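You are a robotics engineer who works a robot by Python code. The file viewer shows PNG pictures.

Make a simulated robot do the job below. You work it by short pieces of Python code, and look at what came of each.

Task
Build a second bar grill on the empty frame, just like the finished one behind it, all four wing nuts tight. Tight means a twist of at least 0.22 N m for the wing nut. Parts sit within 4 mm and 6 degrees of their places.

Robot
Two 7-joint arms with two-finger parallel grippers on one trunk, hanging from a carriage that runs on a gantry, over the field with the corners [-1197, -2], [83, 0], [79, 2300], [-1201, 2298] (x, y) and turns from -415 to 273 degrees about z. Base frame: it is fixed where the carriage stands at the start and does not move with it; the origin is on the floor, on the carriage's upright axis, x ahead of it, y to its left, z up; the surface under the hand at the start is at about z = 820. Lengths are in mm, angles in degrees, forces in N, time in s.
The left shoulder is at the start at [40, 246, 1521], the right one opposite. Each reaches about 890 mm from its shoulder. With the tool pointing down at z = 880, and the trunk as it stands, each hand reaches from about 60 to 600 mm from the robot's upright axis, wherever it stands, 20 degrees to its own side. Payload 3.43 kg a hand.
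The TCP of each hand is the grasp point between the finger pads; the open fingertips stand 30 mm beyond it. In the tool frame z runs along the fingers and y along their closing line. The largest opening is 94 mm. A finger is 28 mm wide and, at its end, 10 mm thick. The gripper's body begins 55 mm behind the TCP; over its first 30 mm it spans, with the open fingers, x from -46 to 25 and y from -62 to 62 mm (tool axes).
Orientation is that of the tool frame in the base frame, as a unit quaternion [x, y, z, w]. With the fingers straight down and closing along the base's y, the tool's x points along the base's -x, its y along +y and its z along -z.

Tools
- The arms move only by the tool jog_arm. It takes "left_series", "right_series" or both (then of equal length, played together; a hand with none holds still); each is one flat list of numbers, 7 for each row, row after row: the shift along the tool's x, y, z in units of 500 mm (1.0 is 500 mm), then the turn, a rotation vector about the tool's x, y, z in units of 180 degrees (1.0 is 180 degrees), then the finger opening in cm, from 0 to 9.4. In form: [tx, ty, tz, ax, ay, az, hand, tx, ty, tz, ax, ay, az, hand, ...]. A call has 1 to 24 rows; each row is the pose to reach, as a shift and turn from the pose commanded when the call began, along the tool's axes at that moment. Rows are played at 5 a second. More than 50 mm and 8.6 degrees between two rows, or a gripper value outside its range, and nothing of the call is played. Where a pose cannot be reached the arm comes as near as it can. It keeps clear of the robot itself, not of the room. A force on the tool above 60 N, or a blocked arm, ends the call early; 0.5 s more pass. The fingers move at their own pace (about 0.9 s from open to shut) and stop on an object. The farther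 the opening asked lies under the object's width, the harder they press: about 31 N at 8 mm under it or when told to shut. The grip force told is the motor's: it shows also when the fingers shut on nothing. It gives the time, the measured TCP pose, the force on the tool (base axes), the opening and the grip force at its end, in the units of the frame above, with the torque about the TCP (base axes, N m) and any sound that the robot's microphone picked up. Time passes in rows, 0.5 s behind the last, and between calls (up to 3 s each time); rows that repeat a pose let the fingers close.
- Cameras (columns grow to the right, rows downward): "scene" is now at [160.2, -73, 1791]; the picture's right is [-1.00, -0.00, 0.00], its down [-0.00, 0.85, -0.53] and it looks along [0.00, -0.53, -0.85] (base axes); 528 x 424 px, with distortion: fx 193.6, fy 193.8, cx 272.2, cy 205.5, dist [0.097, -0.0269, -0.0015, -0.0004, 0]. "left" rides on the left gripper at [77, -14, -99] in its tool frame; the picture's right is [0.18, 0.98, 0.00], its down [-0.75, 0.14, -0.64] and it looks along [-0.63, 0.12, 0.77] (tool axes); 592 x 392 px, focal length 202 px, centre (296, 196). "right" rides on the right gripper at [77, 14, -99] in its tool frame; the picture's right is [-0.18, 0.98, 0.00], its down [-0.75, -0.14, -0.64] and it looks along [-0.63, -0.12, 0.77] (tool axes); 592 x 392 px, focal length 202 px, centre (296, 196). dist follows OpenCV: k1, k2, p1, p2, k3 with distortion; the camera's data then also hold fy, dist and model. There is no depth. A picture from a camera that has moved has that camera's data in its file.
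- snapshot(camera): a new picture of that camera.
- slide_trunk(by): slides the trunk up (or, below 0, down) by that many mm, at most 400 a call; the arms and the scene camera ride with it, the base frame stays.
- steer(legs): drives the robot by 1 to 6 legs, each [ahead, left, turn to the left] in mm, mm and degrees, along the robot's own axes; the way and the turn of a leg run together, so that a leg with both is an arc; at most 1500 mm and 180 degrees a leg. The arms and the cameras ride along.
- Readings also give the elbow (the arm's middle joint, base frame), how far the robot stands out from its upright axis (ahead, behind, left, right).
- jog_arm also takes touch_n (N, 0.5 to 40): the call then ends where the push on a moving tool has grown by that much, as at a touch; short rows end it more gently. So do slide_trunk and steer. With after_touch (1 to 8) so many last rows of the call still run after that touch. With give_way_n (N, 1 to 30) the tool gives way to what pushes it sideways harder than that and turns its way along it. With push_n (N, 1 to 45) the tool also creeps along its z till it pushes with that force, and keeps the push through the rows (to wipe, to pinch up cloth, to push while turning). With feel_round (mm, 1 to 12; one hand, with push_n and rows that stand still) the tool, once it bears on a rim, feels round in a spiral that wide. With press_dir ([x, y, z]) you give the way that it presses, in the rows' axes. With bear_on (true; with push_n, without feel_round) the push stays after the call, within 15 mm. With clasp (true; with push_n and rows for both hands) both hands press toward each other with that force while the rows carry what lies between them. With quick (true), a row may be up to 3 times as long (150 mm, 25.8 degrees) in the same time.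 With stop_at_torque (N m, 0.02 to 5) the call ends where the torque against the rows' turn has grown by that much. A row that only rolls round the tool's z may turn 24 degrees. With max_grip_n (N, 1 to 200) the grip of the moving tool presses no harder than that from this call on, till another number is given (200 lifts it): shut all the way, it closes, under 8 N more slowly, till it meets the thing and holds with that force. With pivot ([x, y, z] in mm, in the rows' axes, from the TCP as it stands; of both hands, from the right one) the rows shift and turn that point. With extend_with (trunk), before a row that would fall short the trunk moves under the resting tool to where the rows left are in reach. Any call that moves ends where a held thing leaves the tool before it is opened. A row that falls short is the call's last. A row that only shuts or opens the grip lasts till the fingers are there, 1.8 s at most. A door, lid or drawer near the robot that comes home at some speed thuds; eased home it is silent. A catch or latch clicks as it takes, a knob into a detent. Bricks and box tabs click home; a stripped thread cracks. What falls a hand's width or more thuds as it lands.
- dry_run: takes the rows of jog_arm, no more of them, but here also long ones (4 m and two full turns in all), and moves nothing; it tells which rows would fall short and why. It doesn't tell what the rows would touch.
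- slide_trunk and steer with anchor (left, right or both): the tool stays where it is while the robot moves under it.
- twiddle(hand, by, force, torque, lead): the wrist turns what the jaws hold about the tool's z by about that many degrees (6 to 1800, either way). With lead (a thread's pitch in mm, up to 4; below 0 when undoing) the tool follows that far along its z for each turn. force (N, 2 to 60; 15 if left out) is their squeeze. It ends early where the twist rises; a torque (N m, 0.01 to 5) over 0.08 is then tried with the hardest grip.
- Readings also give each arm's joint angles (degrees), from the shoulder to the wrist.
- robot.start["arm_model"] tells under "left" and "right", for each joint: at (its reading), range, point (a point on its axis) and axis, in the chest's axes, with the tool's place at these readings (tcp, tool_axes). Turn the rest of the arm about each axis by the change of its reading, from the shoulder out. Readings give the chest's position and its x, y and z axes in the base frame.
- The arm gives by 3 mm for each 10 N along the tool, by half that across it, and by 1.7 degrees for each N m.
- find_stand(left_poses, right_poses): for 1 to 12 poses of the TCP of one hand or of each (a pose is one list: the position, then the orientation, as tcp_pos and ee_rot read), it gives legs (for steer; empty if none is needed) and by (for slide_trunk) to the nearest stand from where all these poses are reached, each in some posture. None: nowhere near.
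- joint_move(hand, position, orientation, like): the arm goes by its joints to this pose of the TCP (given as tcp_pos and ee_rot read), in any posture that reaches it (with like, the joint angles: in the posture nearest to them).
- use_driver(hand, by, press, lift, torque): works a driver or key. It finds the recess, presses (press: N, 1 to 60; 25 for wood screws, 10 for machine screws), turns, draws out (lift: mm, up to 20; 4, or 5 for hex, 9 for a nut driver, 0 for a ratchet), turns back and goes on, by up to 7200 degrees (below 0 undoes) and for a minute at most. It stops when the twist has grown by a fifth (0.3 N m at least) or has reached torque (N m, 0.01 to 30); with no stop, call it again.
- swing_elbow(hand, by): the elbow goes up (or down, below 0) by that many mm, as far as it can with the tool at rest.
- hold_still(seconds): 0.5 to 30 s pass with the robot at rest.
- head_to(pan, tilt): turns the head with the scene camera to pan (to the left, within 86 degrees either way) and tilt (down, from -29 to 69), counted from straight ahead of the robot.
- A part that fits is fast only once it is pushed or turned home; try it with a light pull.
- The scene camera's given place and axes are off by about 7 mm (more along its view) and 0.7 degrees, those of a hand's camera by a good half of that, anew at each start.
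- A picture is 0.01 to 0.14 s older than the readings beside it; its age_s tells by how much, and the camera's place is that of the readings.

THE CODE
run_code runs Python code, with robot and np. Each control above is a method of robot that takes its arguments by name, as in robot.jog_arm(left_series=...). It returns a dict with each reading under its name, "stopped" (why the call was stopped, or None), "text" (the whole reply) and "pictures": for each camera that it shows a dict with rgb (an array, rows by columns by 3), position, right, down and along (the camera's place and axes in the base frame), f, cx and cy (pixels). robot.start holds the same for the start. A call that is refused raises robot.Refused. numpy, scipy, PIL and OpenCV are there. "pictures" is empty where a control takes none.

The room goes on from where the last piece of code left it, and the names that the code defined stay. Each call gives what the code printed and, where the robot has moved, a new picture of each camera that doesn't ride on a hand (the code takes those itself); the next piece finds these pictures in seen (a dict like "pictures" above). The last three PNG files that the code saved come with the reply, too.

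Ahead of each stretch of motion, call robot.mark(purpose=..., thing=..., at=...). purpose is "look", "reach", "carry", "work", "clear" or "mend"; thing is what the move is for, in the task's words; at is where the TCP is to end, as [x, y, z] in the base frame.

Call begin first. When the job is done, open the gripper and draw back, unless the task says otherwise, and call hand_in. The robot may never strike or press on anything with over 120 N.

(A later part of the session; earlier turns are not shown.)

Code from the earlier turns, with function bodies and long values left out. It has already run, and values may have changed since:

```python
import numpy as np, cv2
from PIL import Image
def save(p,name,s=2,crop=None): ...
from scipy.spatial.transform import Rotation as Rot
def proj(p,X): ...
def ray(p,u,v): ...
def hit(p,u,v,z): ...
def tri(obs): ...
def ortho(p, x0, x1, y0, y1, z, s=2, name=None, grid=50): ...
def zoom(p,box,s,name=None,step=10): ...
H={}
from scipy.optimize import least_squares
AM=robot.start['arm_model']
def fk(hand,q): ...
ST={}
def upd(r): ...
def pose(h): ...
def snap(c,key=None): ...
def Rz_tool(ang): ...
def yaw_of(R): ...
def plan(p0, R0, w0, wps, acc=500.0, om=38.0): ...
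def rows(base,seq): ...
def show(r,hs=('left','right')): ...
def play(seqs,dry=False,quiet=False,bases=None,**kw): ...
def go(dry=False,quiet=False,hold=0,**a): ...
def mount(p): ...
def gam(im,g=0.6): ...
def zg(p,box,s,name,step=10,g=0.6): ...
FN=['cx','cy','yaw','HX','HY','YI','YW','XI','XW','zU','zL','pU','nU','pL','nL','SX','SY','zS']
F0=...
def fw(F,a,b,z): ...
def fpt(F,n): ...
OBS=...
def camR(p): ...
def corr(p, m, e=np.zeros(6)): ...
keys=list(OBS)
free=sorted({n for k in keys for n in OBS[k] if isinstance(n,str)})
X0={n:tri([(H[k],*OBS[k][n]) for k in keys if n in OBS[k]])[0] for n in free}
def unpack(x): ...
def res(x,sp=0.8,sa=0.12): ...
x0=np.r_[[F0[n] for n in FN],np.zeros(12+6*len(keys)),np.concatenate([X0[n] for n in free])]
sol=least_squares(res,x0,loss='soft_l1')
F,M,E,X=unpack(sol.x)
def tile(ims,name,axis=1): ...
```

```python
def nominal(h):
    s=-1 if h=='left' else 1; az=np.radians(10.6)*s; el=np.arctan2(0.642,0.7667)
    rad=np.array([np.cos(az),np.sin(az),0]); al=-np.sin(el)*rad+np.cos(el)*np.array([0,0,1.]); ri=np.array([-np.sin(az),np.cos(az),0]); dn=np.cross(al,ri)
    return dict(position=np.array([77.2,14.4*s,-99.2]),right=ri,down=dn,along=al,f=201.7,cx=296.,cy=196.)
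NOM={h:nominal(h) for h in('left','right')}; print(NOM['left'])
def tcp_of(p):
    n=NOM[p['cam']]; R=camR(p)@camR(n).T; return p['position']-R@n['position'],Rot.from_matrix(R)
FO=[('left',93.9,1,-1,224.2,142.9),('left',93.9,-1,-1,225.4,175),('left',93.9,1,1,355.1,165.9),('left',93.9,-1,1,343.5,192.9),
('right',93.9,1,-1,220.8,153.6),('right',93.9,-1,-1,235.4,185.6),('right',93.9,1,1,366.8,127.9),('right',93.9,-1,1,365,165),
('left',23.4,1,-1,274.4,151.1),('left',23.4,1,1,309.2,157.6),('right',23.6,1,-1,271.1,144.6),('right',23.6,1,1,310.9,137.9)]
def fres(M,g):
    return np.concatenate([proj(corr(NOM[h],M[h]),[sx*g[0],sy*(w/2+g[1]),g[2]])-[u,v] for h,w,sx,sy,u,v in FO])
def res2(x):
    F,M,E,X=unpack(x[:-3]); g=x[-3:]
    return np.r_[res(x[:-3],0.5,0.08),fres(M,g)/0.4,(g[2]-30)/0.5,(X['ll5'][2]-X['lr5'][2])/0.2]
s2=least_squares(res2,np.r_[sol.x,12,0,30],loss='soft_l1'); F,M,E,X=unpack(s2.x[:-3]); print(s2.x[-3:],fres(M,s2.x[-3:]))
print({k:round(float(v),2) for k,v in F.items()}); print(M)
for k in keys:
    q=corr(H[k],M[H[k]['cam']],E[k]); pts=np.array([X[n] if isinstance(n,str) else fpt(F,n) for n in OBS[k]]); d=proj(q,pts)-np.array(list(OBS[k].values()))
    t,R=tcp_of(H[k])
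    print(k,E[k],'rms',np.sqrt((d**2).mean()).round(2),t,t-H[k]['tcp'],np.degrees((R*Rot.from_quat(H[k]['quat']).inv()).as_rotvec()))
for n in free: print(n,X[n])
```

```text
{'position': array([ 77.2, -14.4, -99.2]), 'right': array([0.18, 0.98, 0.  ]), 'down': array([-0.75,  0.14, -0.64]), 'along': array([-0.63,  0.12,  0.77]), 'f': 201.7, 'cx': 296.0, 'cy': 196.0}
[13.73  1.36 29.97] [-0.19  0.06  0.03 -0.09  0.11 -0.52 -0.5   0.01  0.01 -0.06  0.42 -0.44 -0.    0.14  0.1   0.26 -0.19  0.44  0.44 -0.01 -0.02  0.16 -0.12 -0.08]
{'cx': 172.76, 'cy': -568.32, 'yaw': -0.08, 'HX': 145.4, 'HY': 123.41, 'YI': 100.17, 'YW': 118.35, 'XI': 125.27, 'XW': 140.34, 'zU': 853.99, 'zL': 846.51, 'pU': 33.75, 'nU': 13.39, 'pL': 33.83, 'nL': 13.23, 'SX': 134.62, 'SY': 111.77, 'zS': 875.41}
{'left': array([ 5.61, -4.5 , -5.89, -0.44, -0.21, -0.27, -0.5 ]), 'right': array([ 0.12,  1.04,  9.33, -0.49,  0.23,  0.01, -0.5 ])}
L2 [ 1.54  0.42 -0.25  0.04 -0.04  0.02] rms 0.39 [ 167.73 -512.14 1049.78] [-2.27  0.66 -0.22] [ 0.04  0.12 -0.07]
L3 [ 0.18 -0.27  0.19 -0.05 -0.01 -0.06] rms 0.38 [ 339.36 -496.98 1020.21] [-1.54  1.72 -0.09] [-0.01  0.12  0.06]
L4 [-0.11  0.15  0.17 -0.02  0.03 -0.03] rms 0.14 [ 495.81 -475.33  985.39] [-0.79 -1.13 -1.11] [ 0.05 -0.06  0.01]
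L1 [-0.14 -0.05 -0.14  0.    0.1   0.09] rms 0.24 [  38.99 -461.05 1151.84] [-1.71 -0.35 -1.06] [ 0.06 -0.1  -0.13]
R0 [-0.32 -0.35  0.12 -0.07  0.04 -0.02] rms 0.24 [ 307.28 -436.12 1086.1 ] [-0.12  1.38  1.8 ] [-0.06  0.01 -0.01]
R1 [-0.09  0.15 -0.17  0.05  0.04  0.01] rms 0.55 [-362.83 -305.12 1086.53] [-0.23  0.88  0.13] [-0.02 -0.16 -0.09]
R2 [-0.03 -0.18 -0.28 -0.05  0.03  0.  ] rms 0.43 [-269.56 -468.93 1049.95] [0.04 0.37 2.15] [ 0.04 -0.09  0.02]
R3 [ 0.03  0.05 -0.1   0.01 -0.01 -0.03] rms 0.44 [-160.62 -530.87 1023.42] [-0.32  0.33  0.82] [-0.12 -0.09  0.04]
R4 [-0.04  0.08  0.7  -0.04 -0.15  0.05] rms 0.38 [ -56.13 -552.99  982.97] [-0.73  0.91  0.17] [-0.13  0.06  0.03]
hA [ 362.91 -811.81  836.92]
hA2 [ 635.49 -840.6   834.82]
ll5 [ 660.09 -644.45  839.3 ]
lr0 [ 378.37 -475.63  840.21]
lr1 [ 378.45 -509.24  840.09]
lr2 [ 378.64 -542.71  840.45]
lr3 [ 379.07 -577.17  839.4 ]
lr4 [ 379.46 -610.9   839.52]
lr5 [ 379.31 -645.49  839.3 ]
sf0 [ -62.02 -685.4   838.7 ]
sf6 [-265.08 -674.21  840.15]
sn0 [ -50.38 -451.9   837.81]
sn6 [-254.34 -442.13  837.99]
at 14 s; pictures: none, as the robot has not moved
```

```python
from scipy.ndimage import map_coordinates, gaussian_filter
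F.update(dU=8.,dL=8.)
def f_local(F,Xw):
    c,s=np.cos(np.radians(F['yaw'])),np.sin(np.radians(F['yaw'])); dx=Xw[...,0]-F['cx'];dy=Xw[...,1]-F['cy']
    return c*dx+s*dy,-s*dx+c*dy
STATE=dict(long=[],short=[],strip=[],handle=[])
def height(F,Xw,st):
    a,b=f_local(F,Xw); A,B=np.abs(a),np.abs(b); h=np.zeros_like(a)
    up=(A<F['HX'])&(B<F['HY'])&(B>F['YI']); h[up]=F['zU']
    k=np.clip(np.round(a/F['pU']),-3,3); h[up&(np.abs(a-k*F['pU'])<F['nU']/2)&(B<F['YW'])]=F['zU']-F['dU']
    lo=(A<F['HX'])&(A>F['XI'])&(B<=F['YI']); h[lo]=F['zL']
    j=np.clip(np.round(2.5-b/F['pL']),0,5); h[lo&(np.abs(b-(2.5-j)*F['pL'])<F['nL']/2)&(A<F['XW'])]=F['zL']-F['dL']
    h[(A-F['SX'])**2+(B-F['SY'])**2<5**2]=F['zS']+1
    for j in st['long']:
        m=(np.abs(b-(2.5-j)*F['pL'])<7)&(A<F['XW']+1); h[m]=np.maximum(h[m],F['zL']+1.5)
    for k in st['short']:
        m=(np.abs(a-(k-3)*F['pU'])<7)&(B<F['YW']+1); h[m]=np.maximum(h[m],F['zU']+1.5)
    for s in st['strip']:
        m=(np.abs(b-s*F['SY'])<14)&(A<F['HX']+2); h[m]=np.maximum(h[m],F['zU']+5)
    for s in st['handle']:
        m=(np.abs(a-s*F['SX'])<13)&(B<F['HY']+2); h[m]=np.maximum(h[m],F['zU']+8)
        m=(np.abs(a-s*F['SX'])<13)&(B<65); h[m]=F['zU']+65
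    return h
def grip_mask(p,held=None):
    h=p['cam']; q=corr(NOM[h],M[h]); w=p['w']/2; m=np.zeros(p['rgb'].shape[:2],np.uint8)
    boxes=[((-15,15),(w-1,w+13),(10,31)),((-15,15),(w-2,w+21),(-45,17)),((-17,17),(w-2,w+30),(-60,-36))]
    for bx in boxes:
        for s in(-1,1):
            c=np.array([[x,s*y,z] for x in bx[0] for y in bx[1] for z in bx[2]],float)
            cv2.fillConvexPoly(m,cv2.convexHull(np.round(proj(q,c)).astype(np.int32)),1)
    body={'left':[(154,226),(415,256),(440,312),(480,392),(48,392),(116,285)],'right':[(134,252),(456,215),(513,288),(585,392),(48,392),(89,322)]}[h]
    cv2.fillPoly(m,[np.array(body,np.int32)],1)
    if held is not None:
        for bx in held:
            xs=np.linspace(*bx[0],12)
            for x0,x1 in zip(xs[:-1],xs[1:]):
                c=np.array([[x,y,z] for x in (x0,x1) for y in bx[1] for z in bx[2]],float)
                if ((c-q['position'])@q['along']).min()>10: cv2.fillConvexPoly(m,cv2.convexHull(np.round(proj(q,c)).astype(np.int32)),1)
    return cv2.dilate(m,np.ones((5,5),np.uint8))
def frame_edges(F):
    # each: (a0,b0,a1,b1,z, inward direction of the top face (da,db))
    e=[]; U=[(k-3)*F['pU'] for k in range(7)]; Lb=[(j-2.5)*F['pL'] for j in range(6)]
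    for s in(-1,1):
        cuts=np.linspace(-F['HX'],F['HX'],13)
        for a0,a1 in zip(cuts[:-1],cuts[1:]): e.append((a0,s*F['HY'],a1,s*F['HY'],F['zU'],0,-s))
        t=[-F['HX']]+[u+d*F['nU']/2 for u in U for d in(-1,1)]+[F['HX']]
        for i in range(0,16,2): e.append((max(t[i],-F['XI']),s*F['YI'],min(t[i+1],F['XI']),s*F['YI'],F['zU'],0,s))
        for u in U:
            for d in(-1,1): e.append((u+d*F['nU']/2,s*F['YI'],u+d*F['nU']/2,s*F['YW'],F['zU'],d,0))
            e.append((u-F['nU']/2,s*F['YW'],u+F['nU']/2,s*F['YW'],F['zU'],0,s))
        for d in(-1,1): e.append((d*F['HX'],s*F['YI'],d*F['HX'],s*F['HY'],F['zU'],-d,0))
        cuts=np.linspace(-F['YI'],F['YI'],9)
        for b0,b1 in zip(cuts[:-1],cuts[1:]): e.append((s*F['HX'],b0,s*F['HX'],b1,F['zL'],-s,0))
        t=[u+d*F['nL']/2 for u in Lb for d in(-1,1)]
        for i in range(1,10,2): e.append((s*F['XI'],t[i],s*F['XI'],t[i+1],F['zL'],s,0))
        for u in Lb:
            for d in(-1,1): e.append((s*F['XI'],u+d*F['nL']/2,s*F['XW'],u+d*F['nL']/2,F['zL'],0,d))
            e.append((s*F['XW'],u-F['nL']/2,s*F['XW'],u+F['nL']/2,F['zL'],s,0))
    return np.array(e)
def visible(F,q,Xw,st):
    d=q['position']-Xw; d=d/d[...,2:3]; ok=np.ones(Xw.shape[:-1],bool)
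    for t in np.r_[0.7:12:0.7,12:75:2]:
        Y=Xw+d*t; ok&=height(F,Y,st)<Y[...,2]
    return ok
def measure_edges(F,p,q,rng=2.0,held=None):
    e=frame_edges(F); st=p.get('st',dict(long=[],short=[],strip=[],handle=[])); ts=np.linspace(0.2,0.8,7)
    A=fw(F,e[:,0],e[:,1],e[:,4]);B=fw(F,e[:,2],e[:,3],e[:,4]); S=A[:,None]+(B-A)[:,None]*ts[None,:,None]
    N=fw(F,e[:,0]+e[:,5],e[:,1]+e[:,6],e[:,4])-A
    vis=visible(F,q,S,st)&visible(F,q,S-N[:,None]*1.5,st)&visible(F,q,S+N[:,None]*1.5,st)&(((S-q['position'])@q['along'])>30)
    uv=proj(q,S); gm=grip_mask(p,held if held is not None else p.get('held')); Hh,Ww=gm.shape
    vis&=(uv[...,0]>4)&(uv[...,0]<Ww-5)&(uv[...,1]>4)&(uv[...,1]<Hh-5)
    ui=np.clip(np.round(uv).astype(int),0,[Ww-1,Hh-1]); vis&=gm[ui[...,1],ui[...,0]]==0
    g=p['rgb'].astype(float).mean(2); out=[]; offs=np.arange(-rng-1.5,rng+1.51,0.1)
    for i in range(len(e)):
        if vis[i].sum()<5: continue
        u=uv[i][vis[i]]; t=u[-1]-u[0]; L=np.linalg.norm(t)
        if L<3: continue
        t/=L; n=np.array([-t[1],t[0]]); dn=(proj(q,S[i,3]+N[i])-uv[i,3])@n
        if dn<0: n=-n;dn=-dn
        if dn<0.45: continue
        uu=u[0]+np.linspace(0,1,max(7,int(L)))[:,None]*(u[-1]-u[0])
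        G=uu[:,None]+offs[None,:,None]*n; pr=map_coordinates(g,[G[...,1],G[...,0]],order=1).mean(0)
        d=np.zeros_like(pr); d[6:-6]=pr[12:]-pr[:-12]
        c=np.abs(offs)<=rng; inner=pr[np.argmin(np.abs(offs-1.8))]; outer=pr[np.argmin(np.abs(offs+1.8))]
        pol=np.sign(inner-outer); dd=d*pol*c; k=np.argmax(dd)
        if dd[k]<9 or abs(offs[k])>rng-0.15: continue
        lo=k;hi=k;D=d*pol
        while lo>0 and D[lo-1]>0.6*D[k]: lo-=1
        while hi<len(D)-1 and D[hi+1]>0.6*D[k]: hi+=1
        wv=D[lo:hi+1]-0.6*D[k]; o=(offs[lo:hi+1]*wv).sum()/wv.sum()
        tm=ts[vis[i]].mean(); um=proj(q,A[i]+(B[i]-A[i])*tm)
        out.append((i,tm,*(um+o*n),*n,pol))
    return np.array(out).reshape(-1,7)
def edge_res(F,q,m,e=None):
    if len(m)==0: return np.zeros(0)
    e=frame_edges(F) if e is None else e; e=e[m[:,0].astype(int)]; t=m[:,1]
    Xw=fw(F,e[:,0]+(e[:,2]-e[:,0])*t,e[:,1]+(e[:,3]-e[:,1])*t,e[:,4])
    return ((proj(q,Xw)-m[:,2:4])*m[:,4:6]).sum(1)
EM={}
for it in range(3):
    EM={k:measure_edges(F,H[k],corr(H[k],M[H[k]['cam']],E[k]),1.6) for k in keys}
    def res3(x):
        F_,M_,E_,X_=unpack(x[:-7]); g=x[-7:-4]; bias=x[-4:]; e=frame_edges(F_); out=[]
        for k in keys:
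            q=corr(H[k],M_[H[k]['cam']],E_[k]); c=0 if H[k]['cam']=='left' else 2
            out.append((edge_res(F_,q,EM[k],e)-np.where(EM[k][:,6]>0,bias[c],bias[c+1]))/0.25)
            pts=np.array([X_[n] if isinstance(n,str) else fpt(F_,n) for n in OBS[k]]); wt=np.array([0.6 if isinstance(n,str) or n[0]=='S' else 1.5 for n in OBS[k]])
            out.append(((proj(q,pts)-np.array(list(OBS[k].values())))/wt[:,None]).ravel())
            out.append(E_[k][:3]/0.7);out.append(E_[k][3:]/0.08)
        for m in M_.values(): out+=[m[:3]/5,m[3:6]/0.4]
        return np.r_[np.concatenate(out),fres(M_,g)/0.4,(g[2]-30)/0.5,(X_['ll5'][2]-X_['lr5'][2])/0.2,bias/0.2]
    s3=least_squares(res3,np.r_[s2.x,0,0,0,0] if it==0 else s3.x,loss='soft_l1'); F_,M,E,X=unpack(s3.x[:-7]); F.update(F_)
print(s3.x[-7:]); print({k:round(float(v),2) for k,v in F.items()}); print(M)
for k in keys:
    q=corr(H[k],M[H[k]['cam']],E[k]); d=edge_res(F,q,EM[k]); t,R=tcp_of(H[k])
    print(k,E[k],len(d),'rms',np.sqrt((d**2).mean()).round(2) if len(d) else '',H[k]['tcp']-t)
for n in free: print(n,X[n])
def overlay(p,q,box,s,name,segs=None,pts=None,g=0.6,frame=True):
    im=zg(p,box,s,None,g=g)
    def px(X): return tuple(int(v) for v in np.round((proj(q,X)-box[:2])*s*16))
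    L=[]
    if frame:
        e=frame_edges(F); L=[(fw(F,a0,b0,z),fw(F,a1,b1,z)) for a0,b0,a1,b1,z,_,_ in e]
        L+=[(fw(F,i*F['SX'],j*F['SY'],F['zU']),fw(F,i*F['SX'],j*F['SY'],F['zS'])) for i in(-1,1) for j in(-1,1)]
    for A,B in L:
        if min((A-q['position'])@q['along'],(B-q['position'])@q['along'])>20: cv2.line(im,px(A),px(B),(0,255,0),1,cv2.LINE_AA,4)
    for A,B in segs or []:
        A=np.array(A,float);B=np.array(B,float)
        if min((A-q['position'])@q['along'],(B-q['position'])@q['along'])>10: cv2.line(im,px(A),px(B),(0,80,255),1,cv2.LINE_AA,4)
    for A in (pts if pts is not None else []): cv2.circle(im,px(np.array(A,float)),32,(255,0,255),-1,cv2.LINE_AA,4)
    if name: Image.fromarray(im).save(name)
    return im
overlay(H['L2'],corr(H['L2'],M['left'],E['L2']),(170,10,430,220),5,'a.png')
overlay(H['R4'],corr(H['R4'],M['right'],E['R4']),(350,0,592,215),5,'b.png');
```

```text
[13.7   1.34 29.97 -0.28  0.39 -0.06  0.02]
{'cx': 172.75, 'cy': -568.84, 'yaw': 0.12, 'HX': 145.88, 'HY': 124.36, 'YI': 99.99, 'YW': 118.86, 'XI': 125.0, 'XW': 140.99, 'zU': 854.18, 'zL': 845.89, 'pU': 33.99, 'nU': 13.43, 'pL': 33.9, 'nL': 13.14, 'SX': 134.8, 'SY': 111.93, 'zS': 874.58, 'dU': 8.0, 'dL': 8.0}
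{'left': array([ 5.22, -4.23, -5.73, -0.34, -0.07, -0.33, -0.5 ]), 'right': array([ 0.46,  0.63,  9.4 , -0.65,  0.11, -0.05, -0.5 ])}
L2 [ 1.23 -0.04 -0.26  0.   -0.04  0.07] 104 rms 0.4 [ 2.27 -0.66  0.22]
L3 [ 0.09 -0.55 -0.25 -0.04 -0.04 -0.08] 58 rms 0.37 [ 1.54 -1.72  0.09]
L4 [-0.13  0.54  0.07  0.01  0.01 -0.04] 3 rms 0.8 [0.79 1.13 1.11]
L1 [-0.32 -0.05  1.11 -0.03  0.14  0.06] 62 rms 0.3 [1.71 0.35 1.06]
R0 [-0.72 -0.6  -2.35 -0.03  0.03  0.16] 66 rms 0.36 [ 0.12 -1.38 -1.8 ]
R1 [-0.03  0.29 -0.17  0.03  0.02  0.01] 13 rms 0.23 [ 0.23 -0.88 -0.13]
R2 [-0.35 -0.02  0.03 -0.03  0.01 -0.01] 41 rms 0.2 [-0.04 -0.37 -2.15]
R3 [ 0.23  0.51  0.13  0.02  0.03 -0.11] 61 rms 0.18 [ 0.32 -0.33 -0.82]
R4 [ 0.4  -0.11  0.67 -0.03 -0.06  0.01] 65 rms 0.33 [ 0.73 -0.91 -0.17]
hA [ 364.03 -811.23  836.37]
hA2 [ 636.02 -839.39  835.06]
ll5 [ 661.71 -643.88  838.88]
lr0 [ 378.59 -475.46  839.87]
lr1 [ 378.66 -509.19  839.42]
lr2 [ 378.93 -542.63  839.74]
lr3 [ 379.42 -577.03  838.79]
lr4 [ 379.92 -610.8   839.03]
lr5 [ 379.88 -645.2   838.88]
sf0 [ -62.26 -686.84  837.58]
sf6 [-262.79 -672.19  844.01]
sn0 [ -50.77 -452.67  837.3 ]
sn6 [-254.94 -442.2   837.91]
at 14 s; pictures: a.png, b.png
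```

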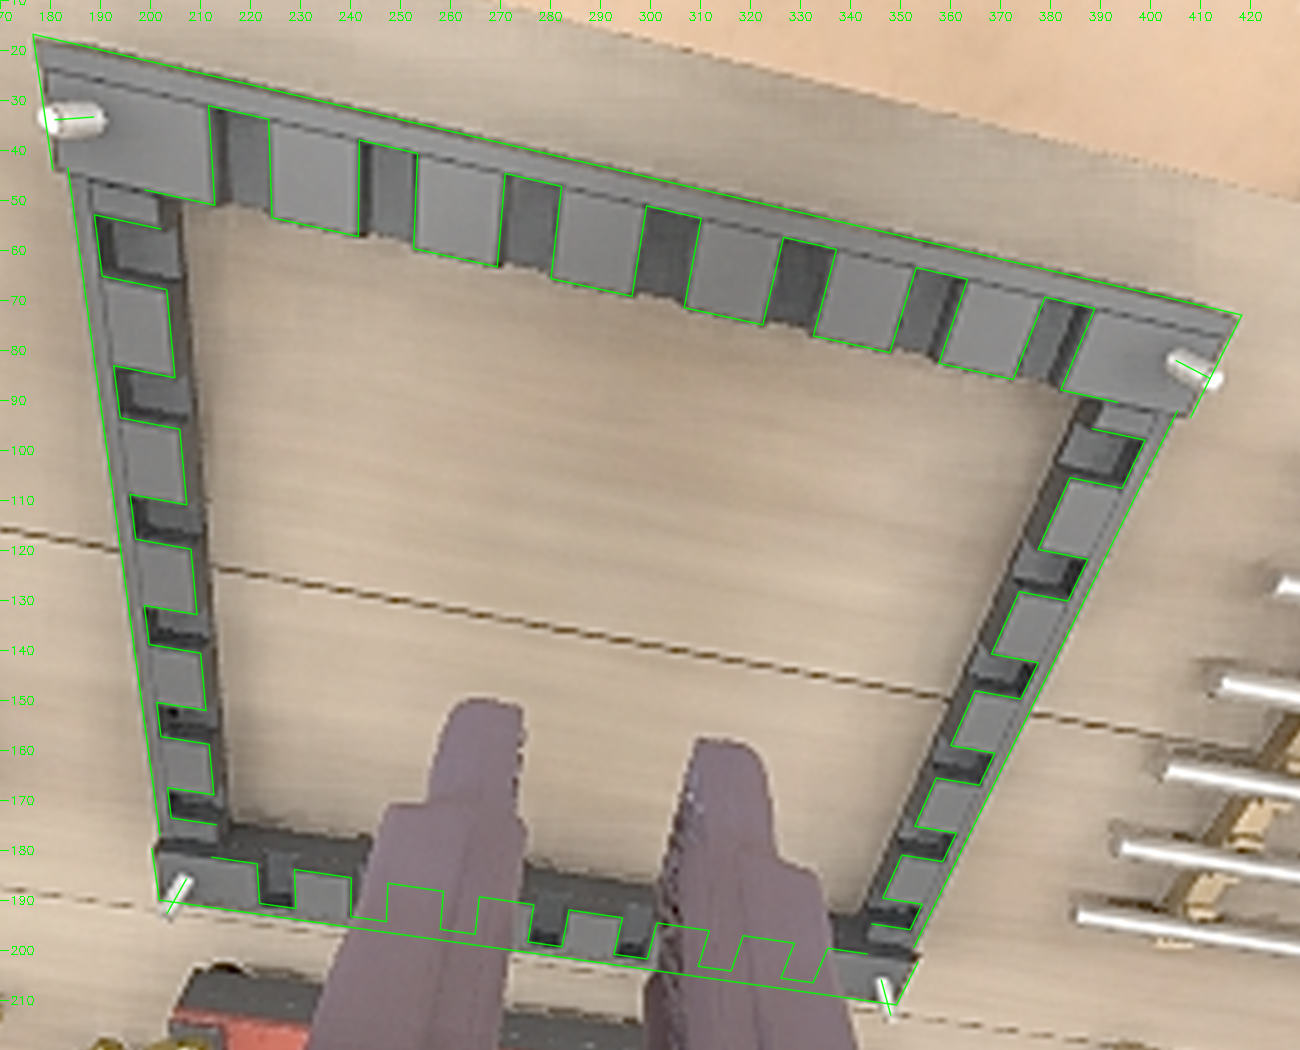

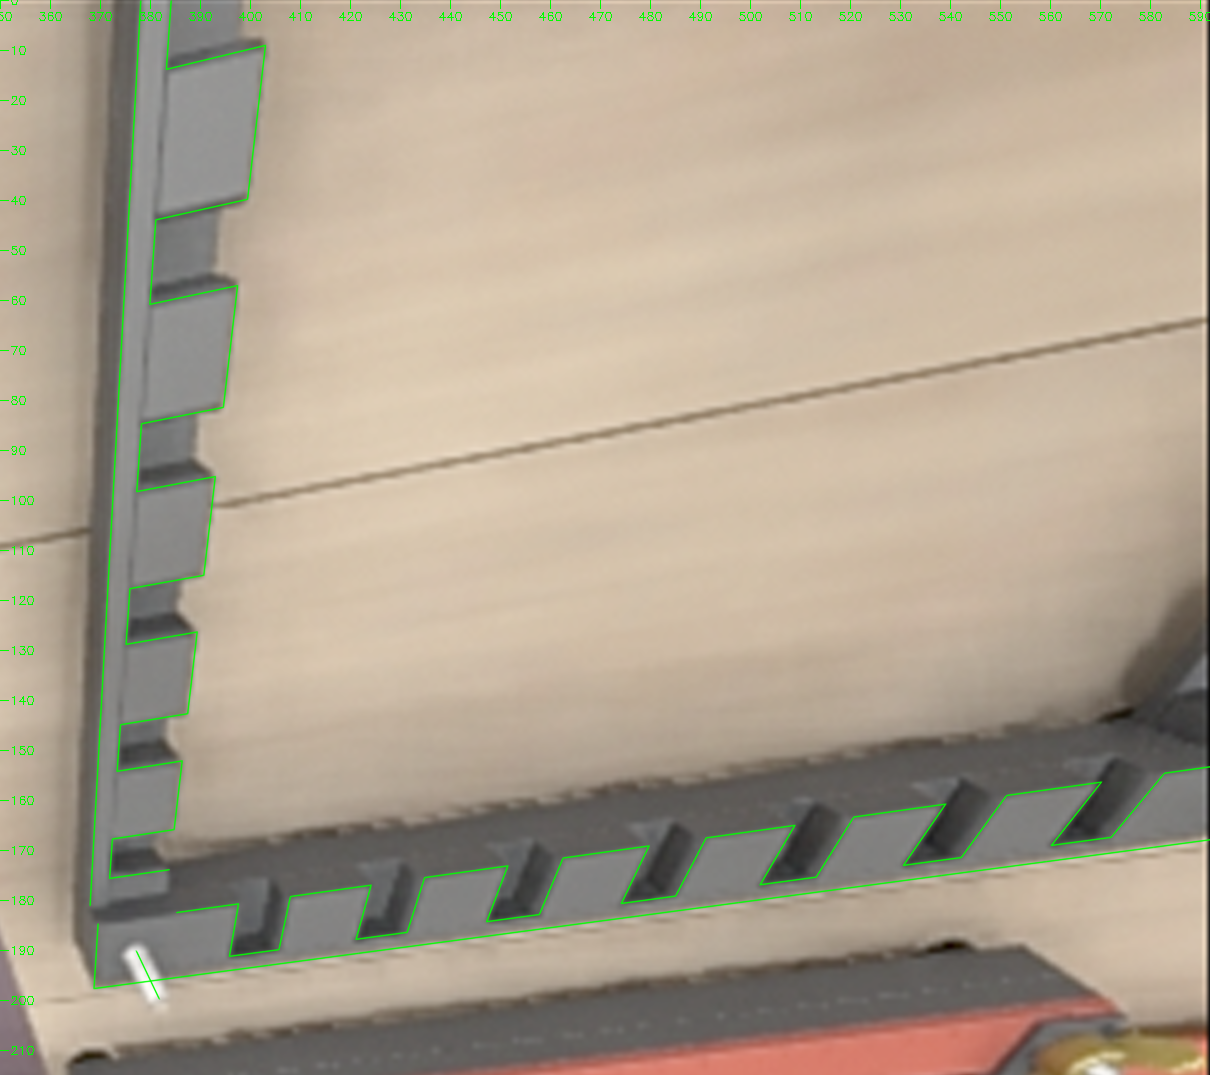

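```python
def circ(c,ax,r,n=16):
    ax=np.array(ax,float);ax/=np.linalg.norm(ax); u=np.cross(ax,[0,0,1.]) if abs(ax[2])<0.9 else np.array([1.,0,0]); u/=np.linalg.norm(u); v=np.cross(ax,u)
    P_=[np.array(c)+r*(np.cos(t)*u+np.sin(t)*v) for t in np.linspace(0,2*np.pi,n+1)]; return list(zip(P_[:-1],P_[1:]))
def cyl(q,A,B,r):
    A=np.array(A,float);B=np.array(B,float);ax=(B-A)/np.linalg.norm(B-A); n=np.cross(ax,A-q['position']);n/=np.linalg.norm(n)
    return circ(A,ax,r)+circ(B,ax,r)+[(A+s*r*n,B+s*r*n) for s in(-1,1)]
def Q(k): return corr(H[k],M[H[k]['cam']],E.get(k,np.zeros(6)))
def bar_center_meas(p,q,A,B,r=4,ts=None,held=None):
    # offsets of the bar's centre line, from its grey colour against the tan table
    im=p['rgb'].astype(float); ch=(im[...,0]-im[...,2])/(im.sum(2)/3+10); gm=grip_mask(p,held); out=[]
    for t in (np.linspace(0.04,0.96,24) if ts is None else ts):
        C=A+(B-A)*t; ax=(B-A)/np.linalg.norm(B-A); n=np.cross(ax,C-q['position']);n/=np.linalg.norm(n)
        if (C-q['position'])@q['along']<30: continue
        o=np.arange(-9,9.01,0.1); G=proj(q,C+o[None,:,None]*n+np.linspace(-4,4,9)[:,None,None]*ax)
        if G.min()<1 or G[...,0].max()>590 or G[...,1].max()>390 or gm[G[...,1].astype(int),G[...,0].astype(int)].any(): continue
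        pr=map_coordinates(ch,[G[...,1],G[...,0]],order=1).mean(0); mn=pr[50:131].min(); k=50+np.argmin(pr[50:131])
        bl,br=np.median(pr[:25]),np.median(pr[-25:])
        if min(bl,br)-mn<0.12: continue
        lo=k;hi=k
        while lo>0 and pr[lo]<(bl+mn)/2: lo-=1
        while hi<180 and pr[hi]<(br+mn)/2: hi+=1
        out.append((t,*proj(q,C+n*(o[lo]+o[hi])/2),o[hi]-o[lo]))
    return np.array(out).reshape(-1,4)
def fit_bar(ks,A,B,it=2):
    A=np.array(A,float);B=np.array(B,float)
    for _ in range(it):
        ms={k:bar_center_meas(H[k],Q(k),A,B) for k in ks}; ax=(B-A)/np.linalg.norm(B-A); u=np.cross([0,0,1.],ax)
        def mk(x): return A+x[0]*u+[0,0,x[2]],B+x[1]*u+[0,0,x[2]]
        def rs(x):
            a,b=mk(x); o=[]
            for k,m in ms.items():
                q=Q(k)
                for t,uu,vv,_ in m:
                    n=np.cross(b-a,ray(q,uu,vv)); n/=np.linalg.norm(n); o.append((a-q['position'])@n)
            return np.array(o)
        s=least_squares(rs,[0,0,0],loss='soft_l1',f_scale=0.3); A,B=mk(s.x)
    return A,B,np.median(np.abs(s.fun)),np.median(np.concatenate([m[:,3] for m in ms.values()]))
LB=[];SB=[]
for j in range(6):
    a=X['lr%d'%j]; A,B,e,wd=fit_bar(['L1','L2','L3','L4','R0'],a,a+[278,0,0]); LB.append([A,B]); print('long',j,A,B,e.round(2),wd)
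for k in range(7):
    a=X['sn0']+(X['sn6']-X['sn0'])*k/6+[0,0,1]; A,B,e,wd=fit_bar(['L1','L2','R2','R3','R4'],a,a+[-11.5,-233,0]); SB.append([A,B]); print('short',k,A,B,e.round(2),wd)
q=Q('L2'); sg=sum([cyl(q,*b,4) for b in LB],[])
tile([overlay(H['L2'],q,(378,95,450,200),9,None,sg,frame=False,g=1),overlay(H['L2'],q,(495,140,585,220),9,None,sg,frame=False,g=1)],'a.png')
q=Q('L3'); sg=sum([cyl(q,*b,4) for b in LB],[]); q4=Q('L4')
tile([overlay(H['L3'],q,(300,60,380,180),7,None,sg,frame=False,g=1),overlay(H['L4'],q4,(270,150,400,215),7,None,sum([cyl(q4,*b,4) for b in LB],[]),frame=False,g=1)],'b.png')
q=Q('R2'); sg=sum([cyl(q,*b,4) for b in SB],[])
tile([overlay(H['R2'],q,(290,30,485,80),7,None,sg,frame=False,g=1),overlay(H['R2'],q,(340,170,440,205),13,None,sg,frame=False,g=1)],'c.png',0);
```

```text
long 0 [ 378.59 -475.26  839.17] [ 656.59 -473.03  839.17] 0.16 6.149999999999978
long 1 [ 378.66 -508.53  840.59] [ 656.66 -506.5   840.59] 0.18 6.5999999999999766
long 2 [ 378.93 -543.48  837.57] [ 656.93 -541.46  837.57] 0.13 7.299999999999974
long 3 [ 379.41 -576.22  839.97] [ 657.41 -574.26  839.97] 0.16 6.449999999999977
long 4 [ 379.92 -614.27  832.65] [ 657.92 -612.34  832.65] 0.29 7.299999999999974
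long 5 [ 379.87 -646.3   836.25] [ 657.87 -644.57  836.25] 0.18 6.8999999999999755
short 0 [ -51.57 -452.63  838.67] [ -62.95 -685.64  838.67] 0.14 7.599999999999973
short 1 [ -85.49 -450.89  838.82] [ -96.87 -683.9   838.82] 0.14 7.899999999999972
short 2 [-119.45 -449.15  839.3 ] [-131.02 -682.15  839.3 ] 0.14 7.899999999999972
short 3 [-155.63 -447.3   838.38] [-166.96 -680.31  838.38] 0.24 8.39999999999997
short 4 [-187.38 -445.67  839.27] [-198.71 -678.68  839.27] 0.27 7.899999999999972
short 5 [-223.73 -443.81  839.76] [-234.55 -676.84  839.76] 0.35 7.699999999999973
short 6 [-255.19 -442.19  839.89] [-266.38 -675.21  839.89] 0.42 7.4499999999999735
at 14 s; pictures: a.png, b.png, c.png
```

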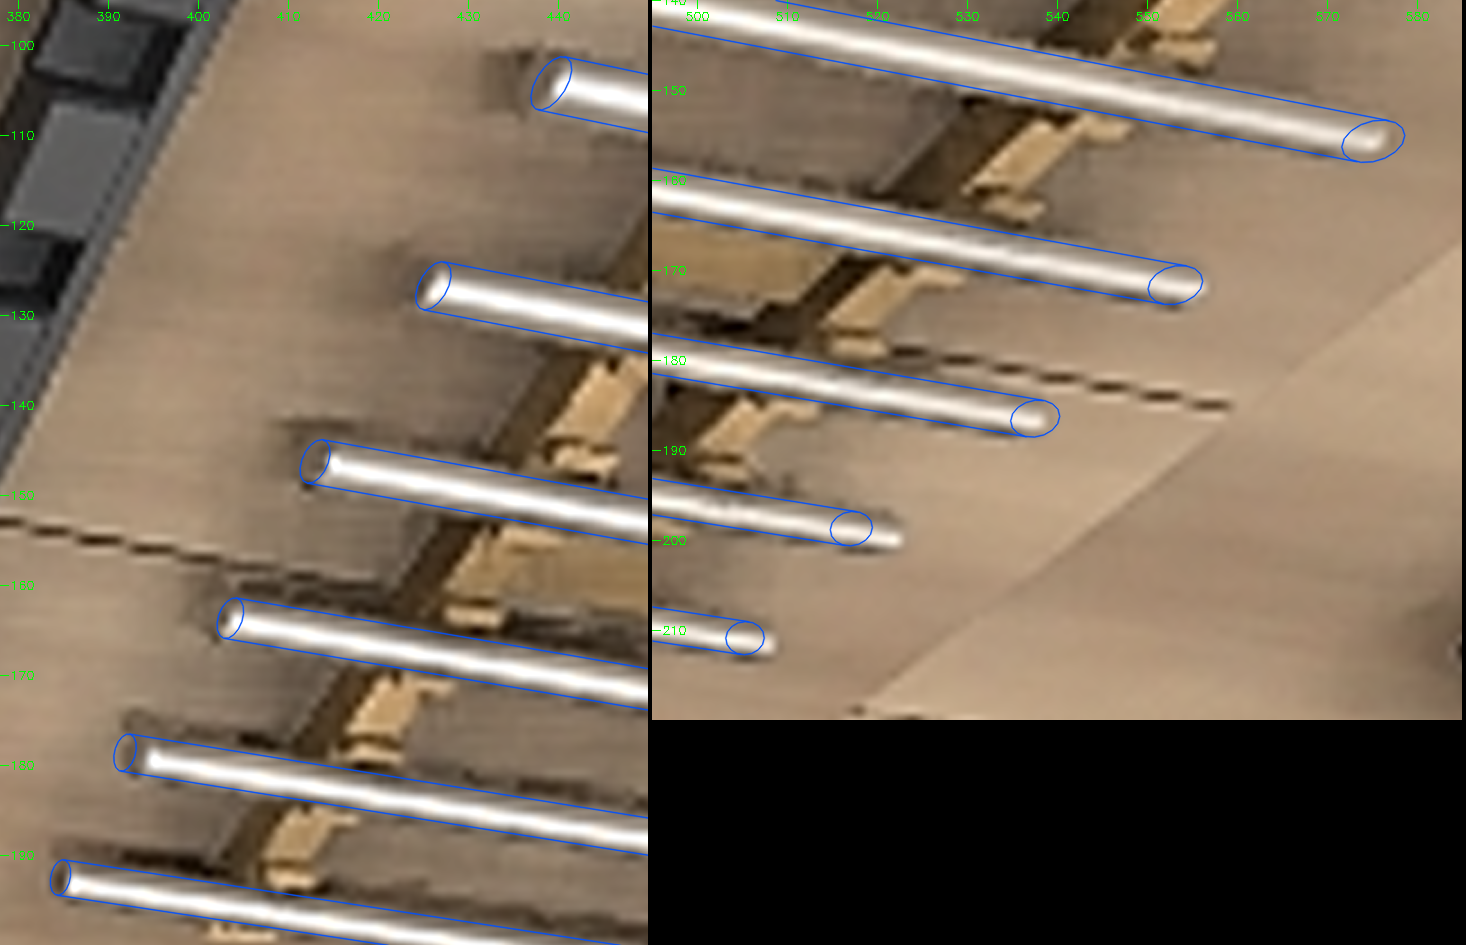

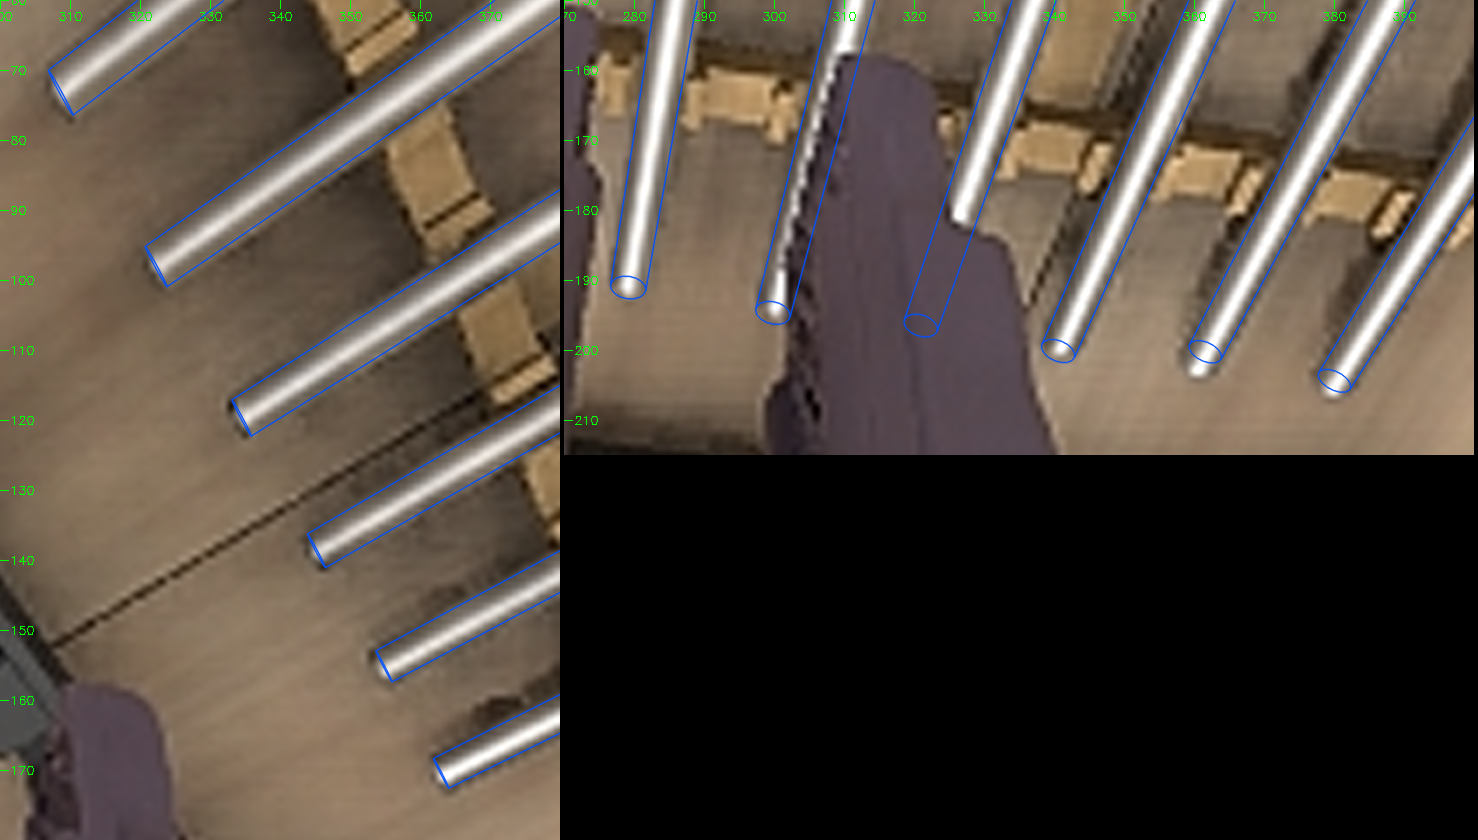

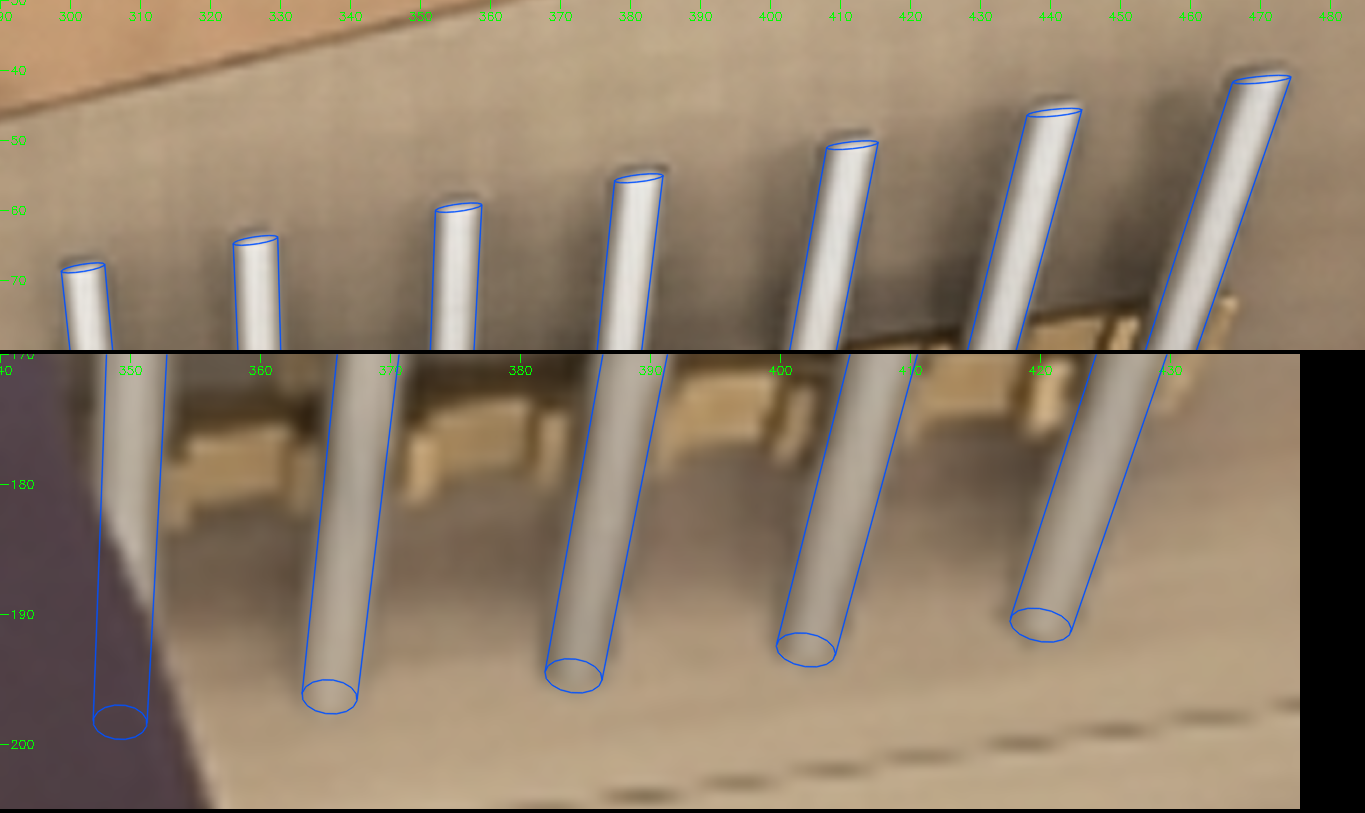

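```python
tile([zg(H['L3'],(490,160,565,235),8,None,g=0.9),zg(H['L4'],(520,165,592,240),8,None,g=0.9)],'a.png')
tile([zg(H['R0'],(25,140,125,215),7,None,g=0.9),zg(H['L3'],(370,195,450,265),7,None,g=0.9)],'b.png')
zg(H['L2'],(0,160,230,270),6,'c.png',g=0.8)
print('farstrip right hole',tri([(Q('L4'),539.5,225.6),(Q('R0'),45,173)]))
print('near strip',tri([(Q('L4'),460.1,222.9),(Q('R0'),108,157.8),(Q('L3'),385,228.7)]))
# table height from the plank seam
def seam(k,pts):
    q=Q(k); return np.array([np.cross(ray(q,*pts[0]),ray(q,*pts[1]))]),q['position']
ss=[seam('L2',[(220,124.7),(354,148.5)]),seam('R4',[(400,100.2),(585,65)]),seam('L1',[(110,107.3),(310,142.8)]),seam('R2',[(525,115.3),(588,105)])]
def rs(x):
    return [ (np.array([xx,x[0]+x[1]*(xx-170),x[2]])-c)@n[0]/np.linalg.norm(n) for n,c in ss for xx in(50,250)]
s=least_squares(rs,[-570,0,820]);print(s.x,s.fun)
```

```text
farstrip right hole (array([ 376.85, -982.88,  824.45]), [array([0., 0.]), array([ 0., -0.])])
near strip (array([ 363.79, -811.58,  836.46]), [array([0.1, 0.4]), array([-0.4, -0.2]), array([ 0.3, -0.6])])
[-576.26    0.    815.1 ] [-0.44  0.13 -0.07  0.59 -0.54 -0.31  1.09 -0.44]
at 14 s; pictures: a.png, b.png, c.png
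```

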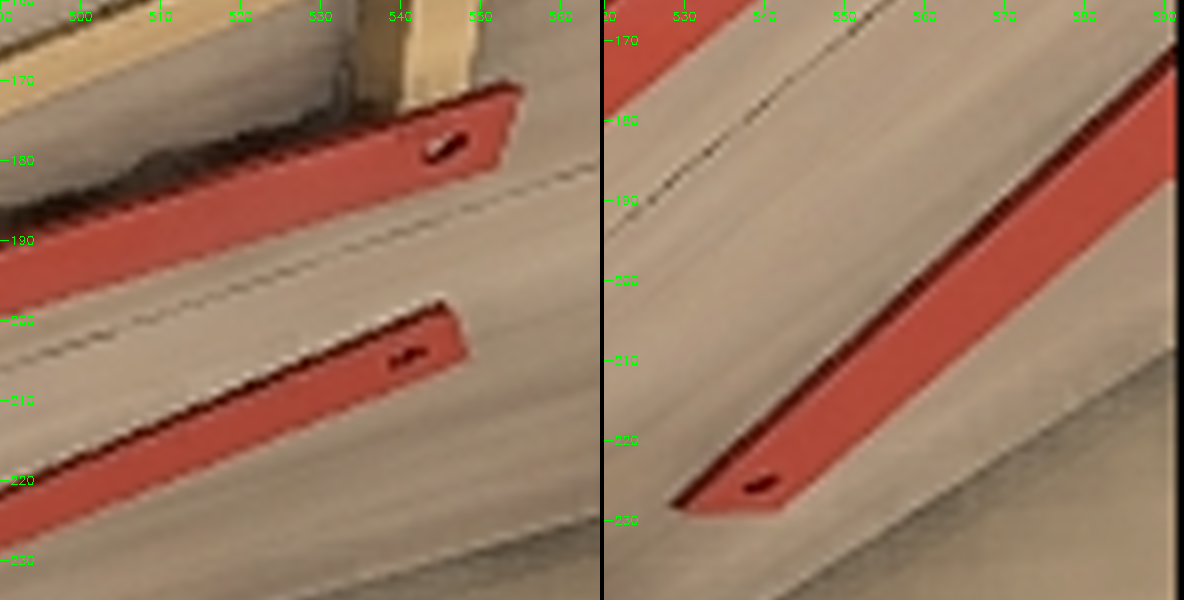

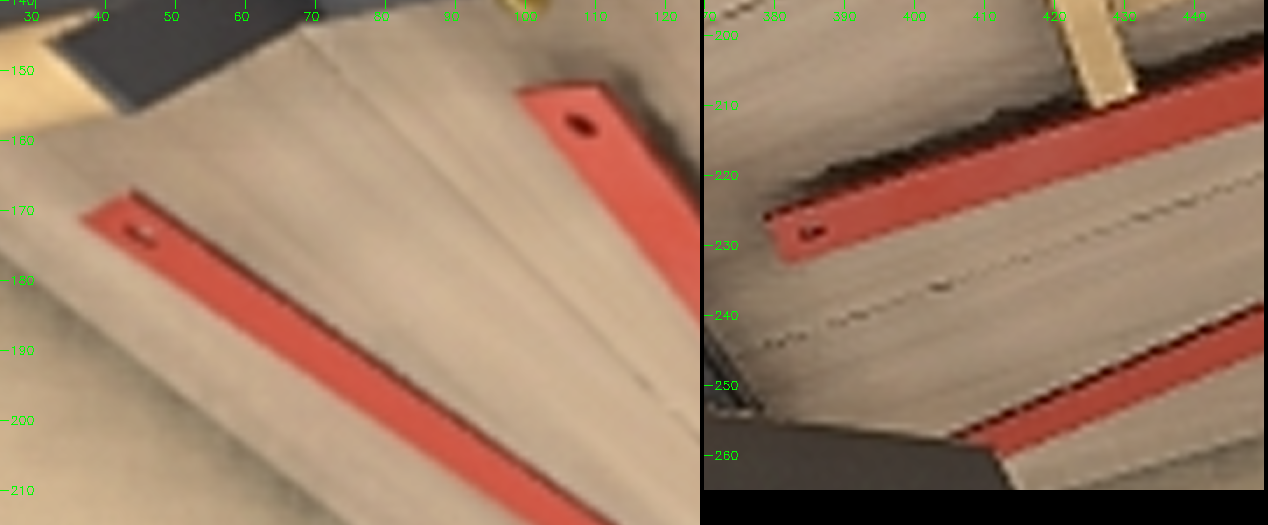

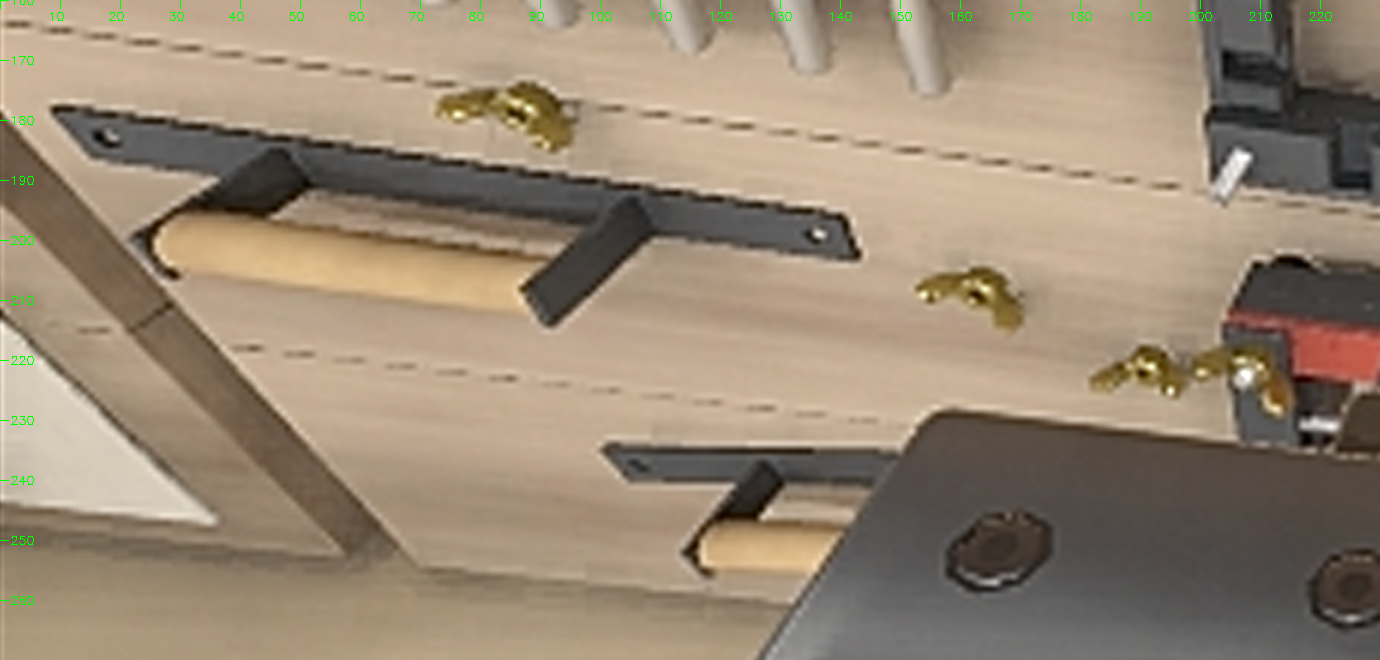

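```python
for z in(820,823):
    a=hit(Q('L4'),539.5,225.6,z);b=hit(Q('L3'),540.8,204.3,z);c=hit(Q('R0'),45,173.4,z);print(z,a,b,c,np.linalg.norm(a-b))
for nm,uv in [('h1a',(17.8,182.7)),('h1b',(136,199)),('h2a',(106.5,237.6)),('n1',(86,177)),('n2',(163,207.5)),('n3',(191,220.5))]: print(nm,hit(Q('L2'),*uv,822))
print('h2b',hit(Q('L1'),250,227.3,822),'n0',hit(Q('L1'),120,152,824))
def fs(h,p,R):
    try:
        r=robot.find_stand(**{h+'_poses':[list(map(float,p))+list(map(float,R.as_quat()))]}); return r['text']
    except Exception as e: return str(e)
for h in('left','right'):
    print(h,'near strip',fs(h,[500,-825,860],Rz_tool(-6)))
    print(h,'far strip',fs(h,[510,-955,852],Rz_tool(13)))
    print(h,'far handle',fs(h,[-130,-915,895],Rz_tool(10)))
```

```text
820 [ 373.39 -991.68  820.  ] [ 645.29 -934.68  820.  ] [ 379.5  -990.99  820.  ] 277.80475479897586
823 [ 375.73 -985.74  823.  ] [ 642.76 -929.64  823.  ] [ 378.29 -986.2   823.  ] 272.8590692341523
h1a [-356.44 -774.66  822.  ]
h1b [-131.27 -776.03  822.  ]
h2a [-250.25 -935.51  822.  ]
n1 [-211.34 -732.23  822.  ]
n2 [ -79.12 -791.84  822.  ]
n3 [ -22.95 -824.52  822.  ]
h2b [ -26.3  -896.42  822.  ] n0 [-340.66 -680.01  824.  ]
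left near strip legs: None
by: None
left far strip legs: None
by: None
left far handle legs: None
by: None
right near strip legs: None
by: None
right far strip legs: None
by: None
right far handle legs: None
by: None
at 14 s; pictures: scene
```

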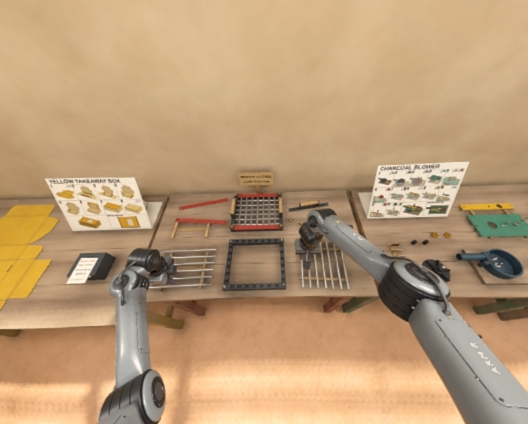

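```python
def chest(x,y,hd,z): return np.array([x,y,z],float),Rot.from_euler('z',hd,degrees=True).as_matrix()
def ik(h,p,R,ch,q0=None,n=6,seed=0):
    lo,hi=np.array(AM[h]['range']).T; c,C=ch; pl=C.T@(np.array(p)-c); Rl=C.T@R.as_matrix(); rng=np.random.default_rng(seed); best=None
    mid=(lo+hi)/2; half=(hi-lo)/2
    for i in range(n):
        s=np.clip(np.array(q0,float),lo+1,hi-1) if (q0 is not None and i==0) else lo+(hi-lo)*(0.15+0.7*rng.random(7))
        def f(q):
            t,Rq,_=fk(h,q); return np.r_[t-pl,200*Rot.from_matrix(Rq@Rl.T).as_rotvec(),0.5*((q-mid)/half)**3]
        r=least_squares(f,s,bounds=(lo,hi),max_nfev=60); e=np.linalg.norm(r.fun[:6])
        if best is None or r.cost<best[0]: best=(r.cost,e,r.x)
        if e<0.3 and q0 is not None: break
    q=best[2]; el=C@fk(h,q)[2][3]+c
    return round(best[1],1),np.round(q),np.round(el)
for hd,z in [(-147,1400),(-135,1380)]:
    ch=chest(76,1,hd,z); print(hd,z); q=ST['left_joint angles']
    for nm,p,a in [('L0',[517,-474,863],0),('L5',[517,-644,863],0),('pl0',[173,-484,920],0),('pl5',[173,-654,866],0),('S0',[-57,-569,866],90),('S6',[-260,-558,866],90),('S0b',[-57,-569,866],-90),('ps0',[71,-569,900],90),('ps6',[275,-569,877],90)]:
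        e=ik('left',p,Rz_tool(a),ch,q,3); print(' ',nm,e); 
```

```text
-147 1400
  L0 (np.float64(0.0), array([  -2.,    7.,  120.,   86.,  -39.,  -93., -113.]), array([ 234., -271., 1068.]))
  L5 (np.float64(0.0), array([-10.,  30.,  99.,  53., -40., -82., -92.]), array([ 327., -361., 1126.]))
  pl0 (np.float64(0.0), array([ -22.,   -9.,   37.,  122.,   37., -102., -106.]), array([ 248., -143., 1078.]))
  pl5 (np.float64(0.0), array([  5.,   6.,  64.,  86., -34., -93., -63.]), array([ 174., -302., 1068.]))
  S0 (np.float64(0.0), array([  4.,   3.,  15.,  88.,  32., -94.,  10.]), array([ 146., -280., 1065.]))
  S6 (np.float64(0.0), array([ 29.,   3.,   4.,  56.,  -8., -85.,  60.]), array([  27., -347., 1119.]))
  S0b (np.float64(0.0), array([   7.,    1.,   33.,   87.,  -46.,  -94., -110.]), array([ 133., -283., 1067.]))
  ps0 (np.float64(0.0), array([  -7.,    3.,   28.,  104.,   34., -101.,   -4.]), array([ 207., -246., 1062.]))
  ps6 (np.float64(0.0), array([ -5.,  -4.,  65., 102.,  25., -97., -33.]), array([ 192., -222., 1060.]))
-135 1380
  L0 (np.float64(0.0), array([   4.,    4.,  103.,   93.,  -37.,  -98., -111.]), array([ 249., -250., 1044.]))
  L5 (np.float64(0.0), array([  2.,  29.,  82.,  58., -44., -87., -84.]), array([ 350., -346., 1100.]))
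  pl0 (np.float64(0.0), array([ -19.,    3.,   20.,  121.,   33., -106.,  -95.]), array([ 301., -161., 1052.]))
  pl5 (np.float64(0.0), array([ 10.,   6.,  44.,  84., -25., -96., -65.]), array([ 208., -299., 1054.]))
  S0 (np.float64(0.0), array([ 13.,   3.,   1.,  82.,  28., -95.,  16.]), array([ 160., -287., 1057.]))
  S6 (np.float64(0.0), array([ 43.,  -3.,  -8.,  37., -17., -79.,  69.]), array([  27., -364., 1153.]))
  S0b (np.float64(0.0), array([  15.,    1.,   18.,   79.,  -44.,  -95., -108.]), array([ 150., -293., 1060.]))
  ps0 (np.float64(0.0), array([   0.,    6.,   13.,  100.,   27., -103.,    6.]), array([ 230., -254., 1044.]))
  ps6 (np.float64(0.0), array([  -5.,    0.,   46.,  102.,   22., -100.,  -22.]), array([ 243., -213., 1041.]))
at 14 s; pictures: none, as the robot has not moved
```

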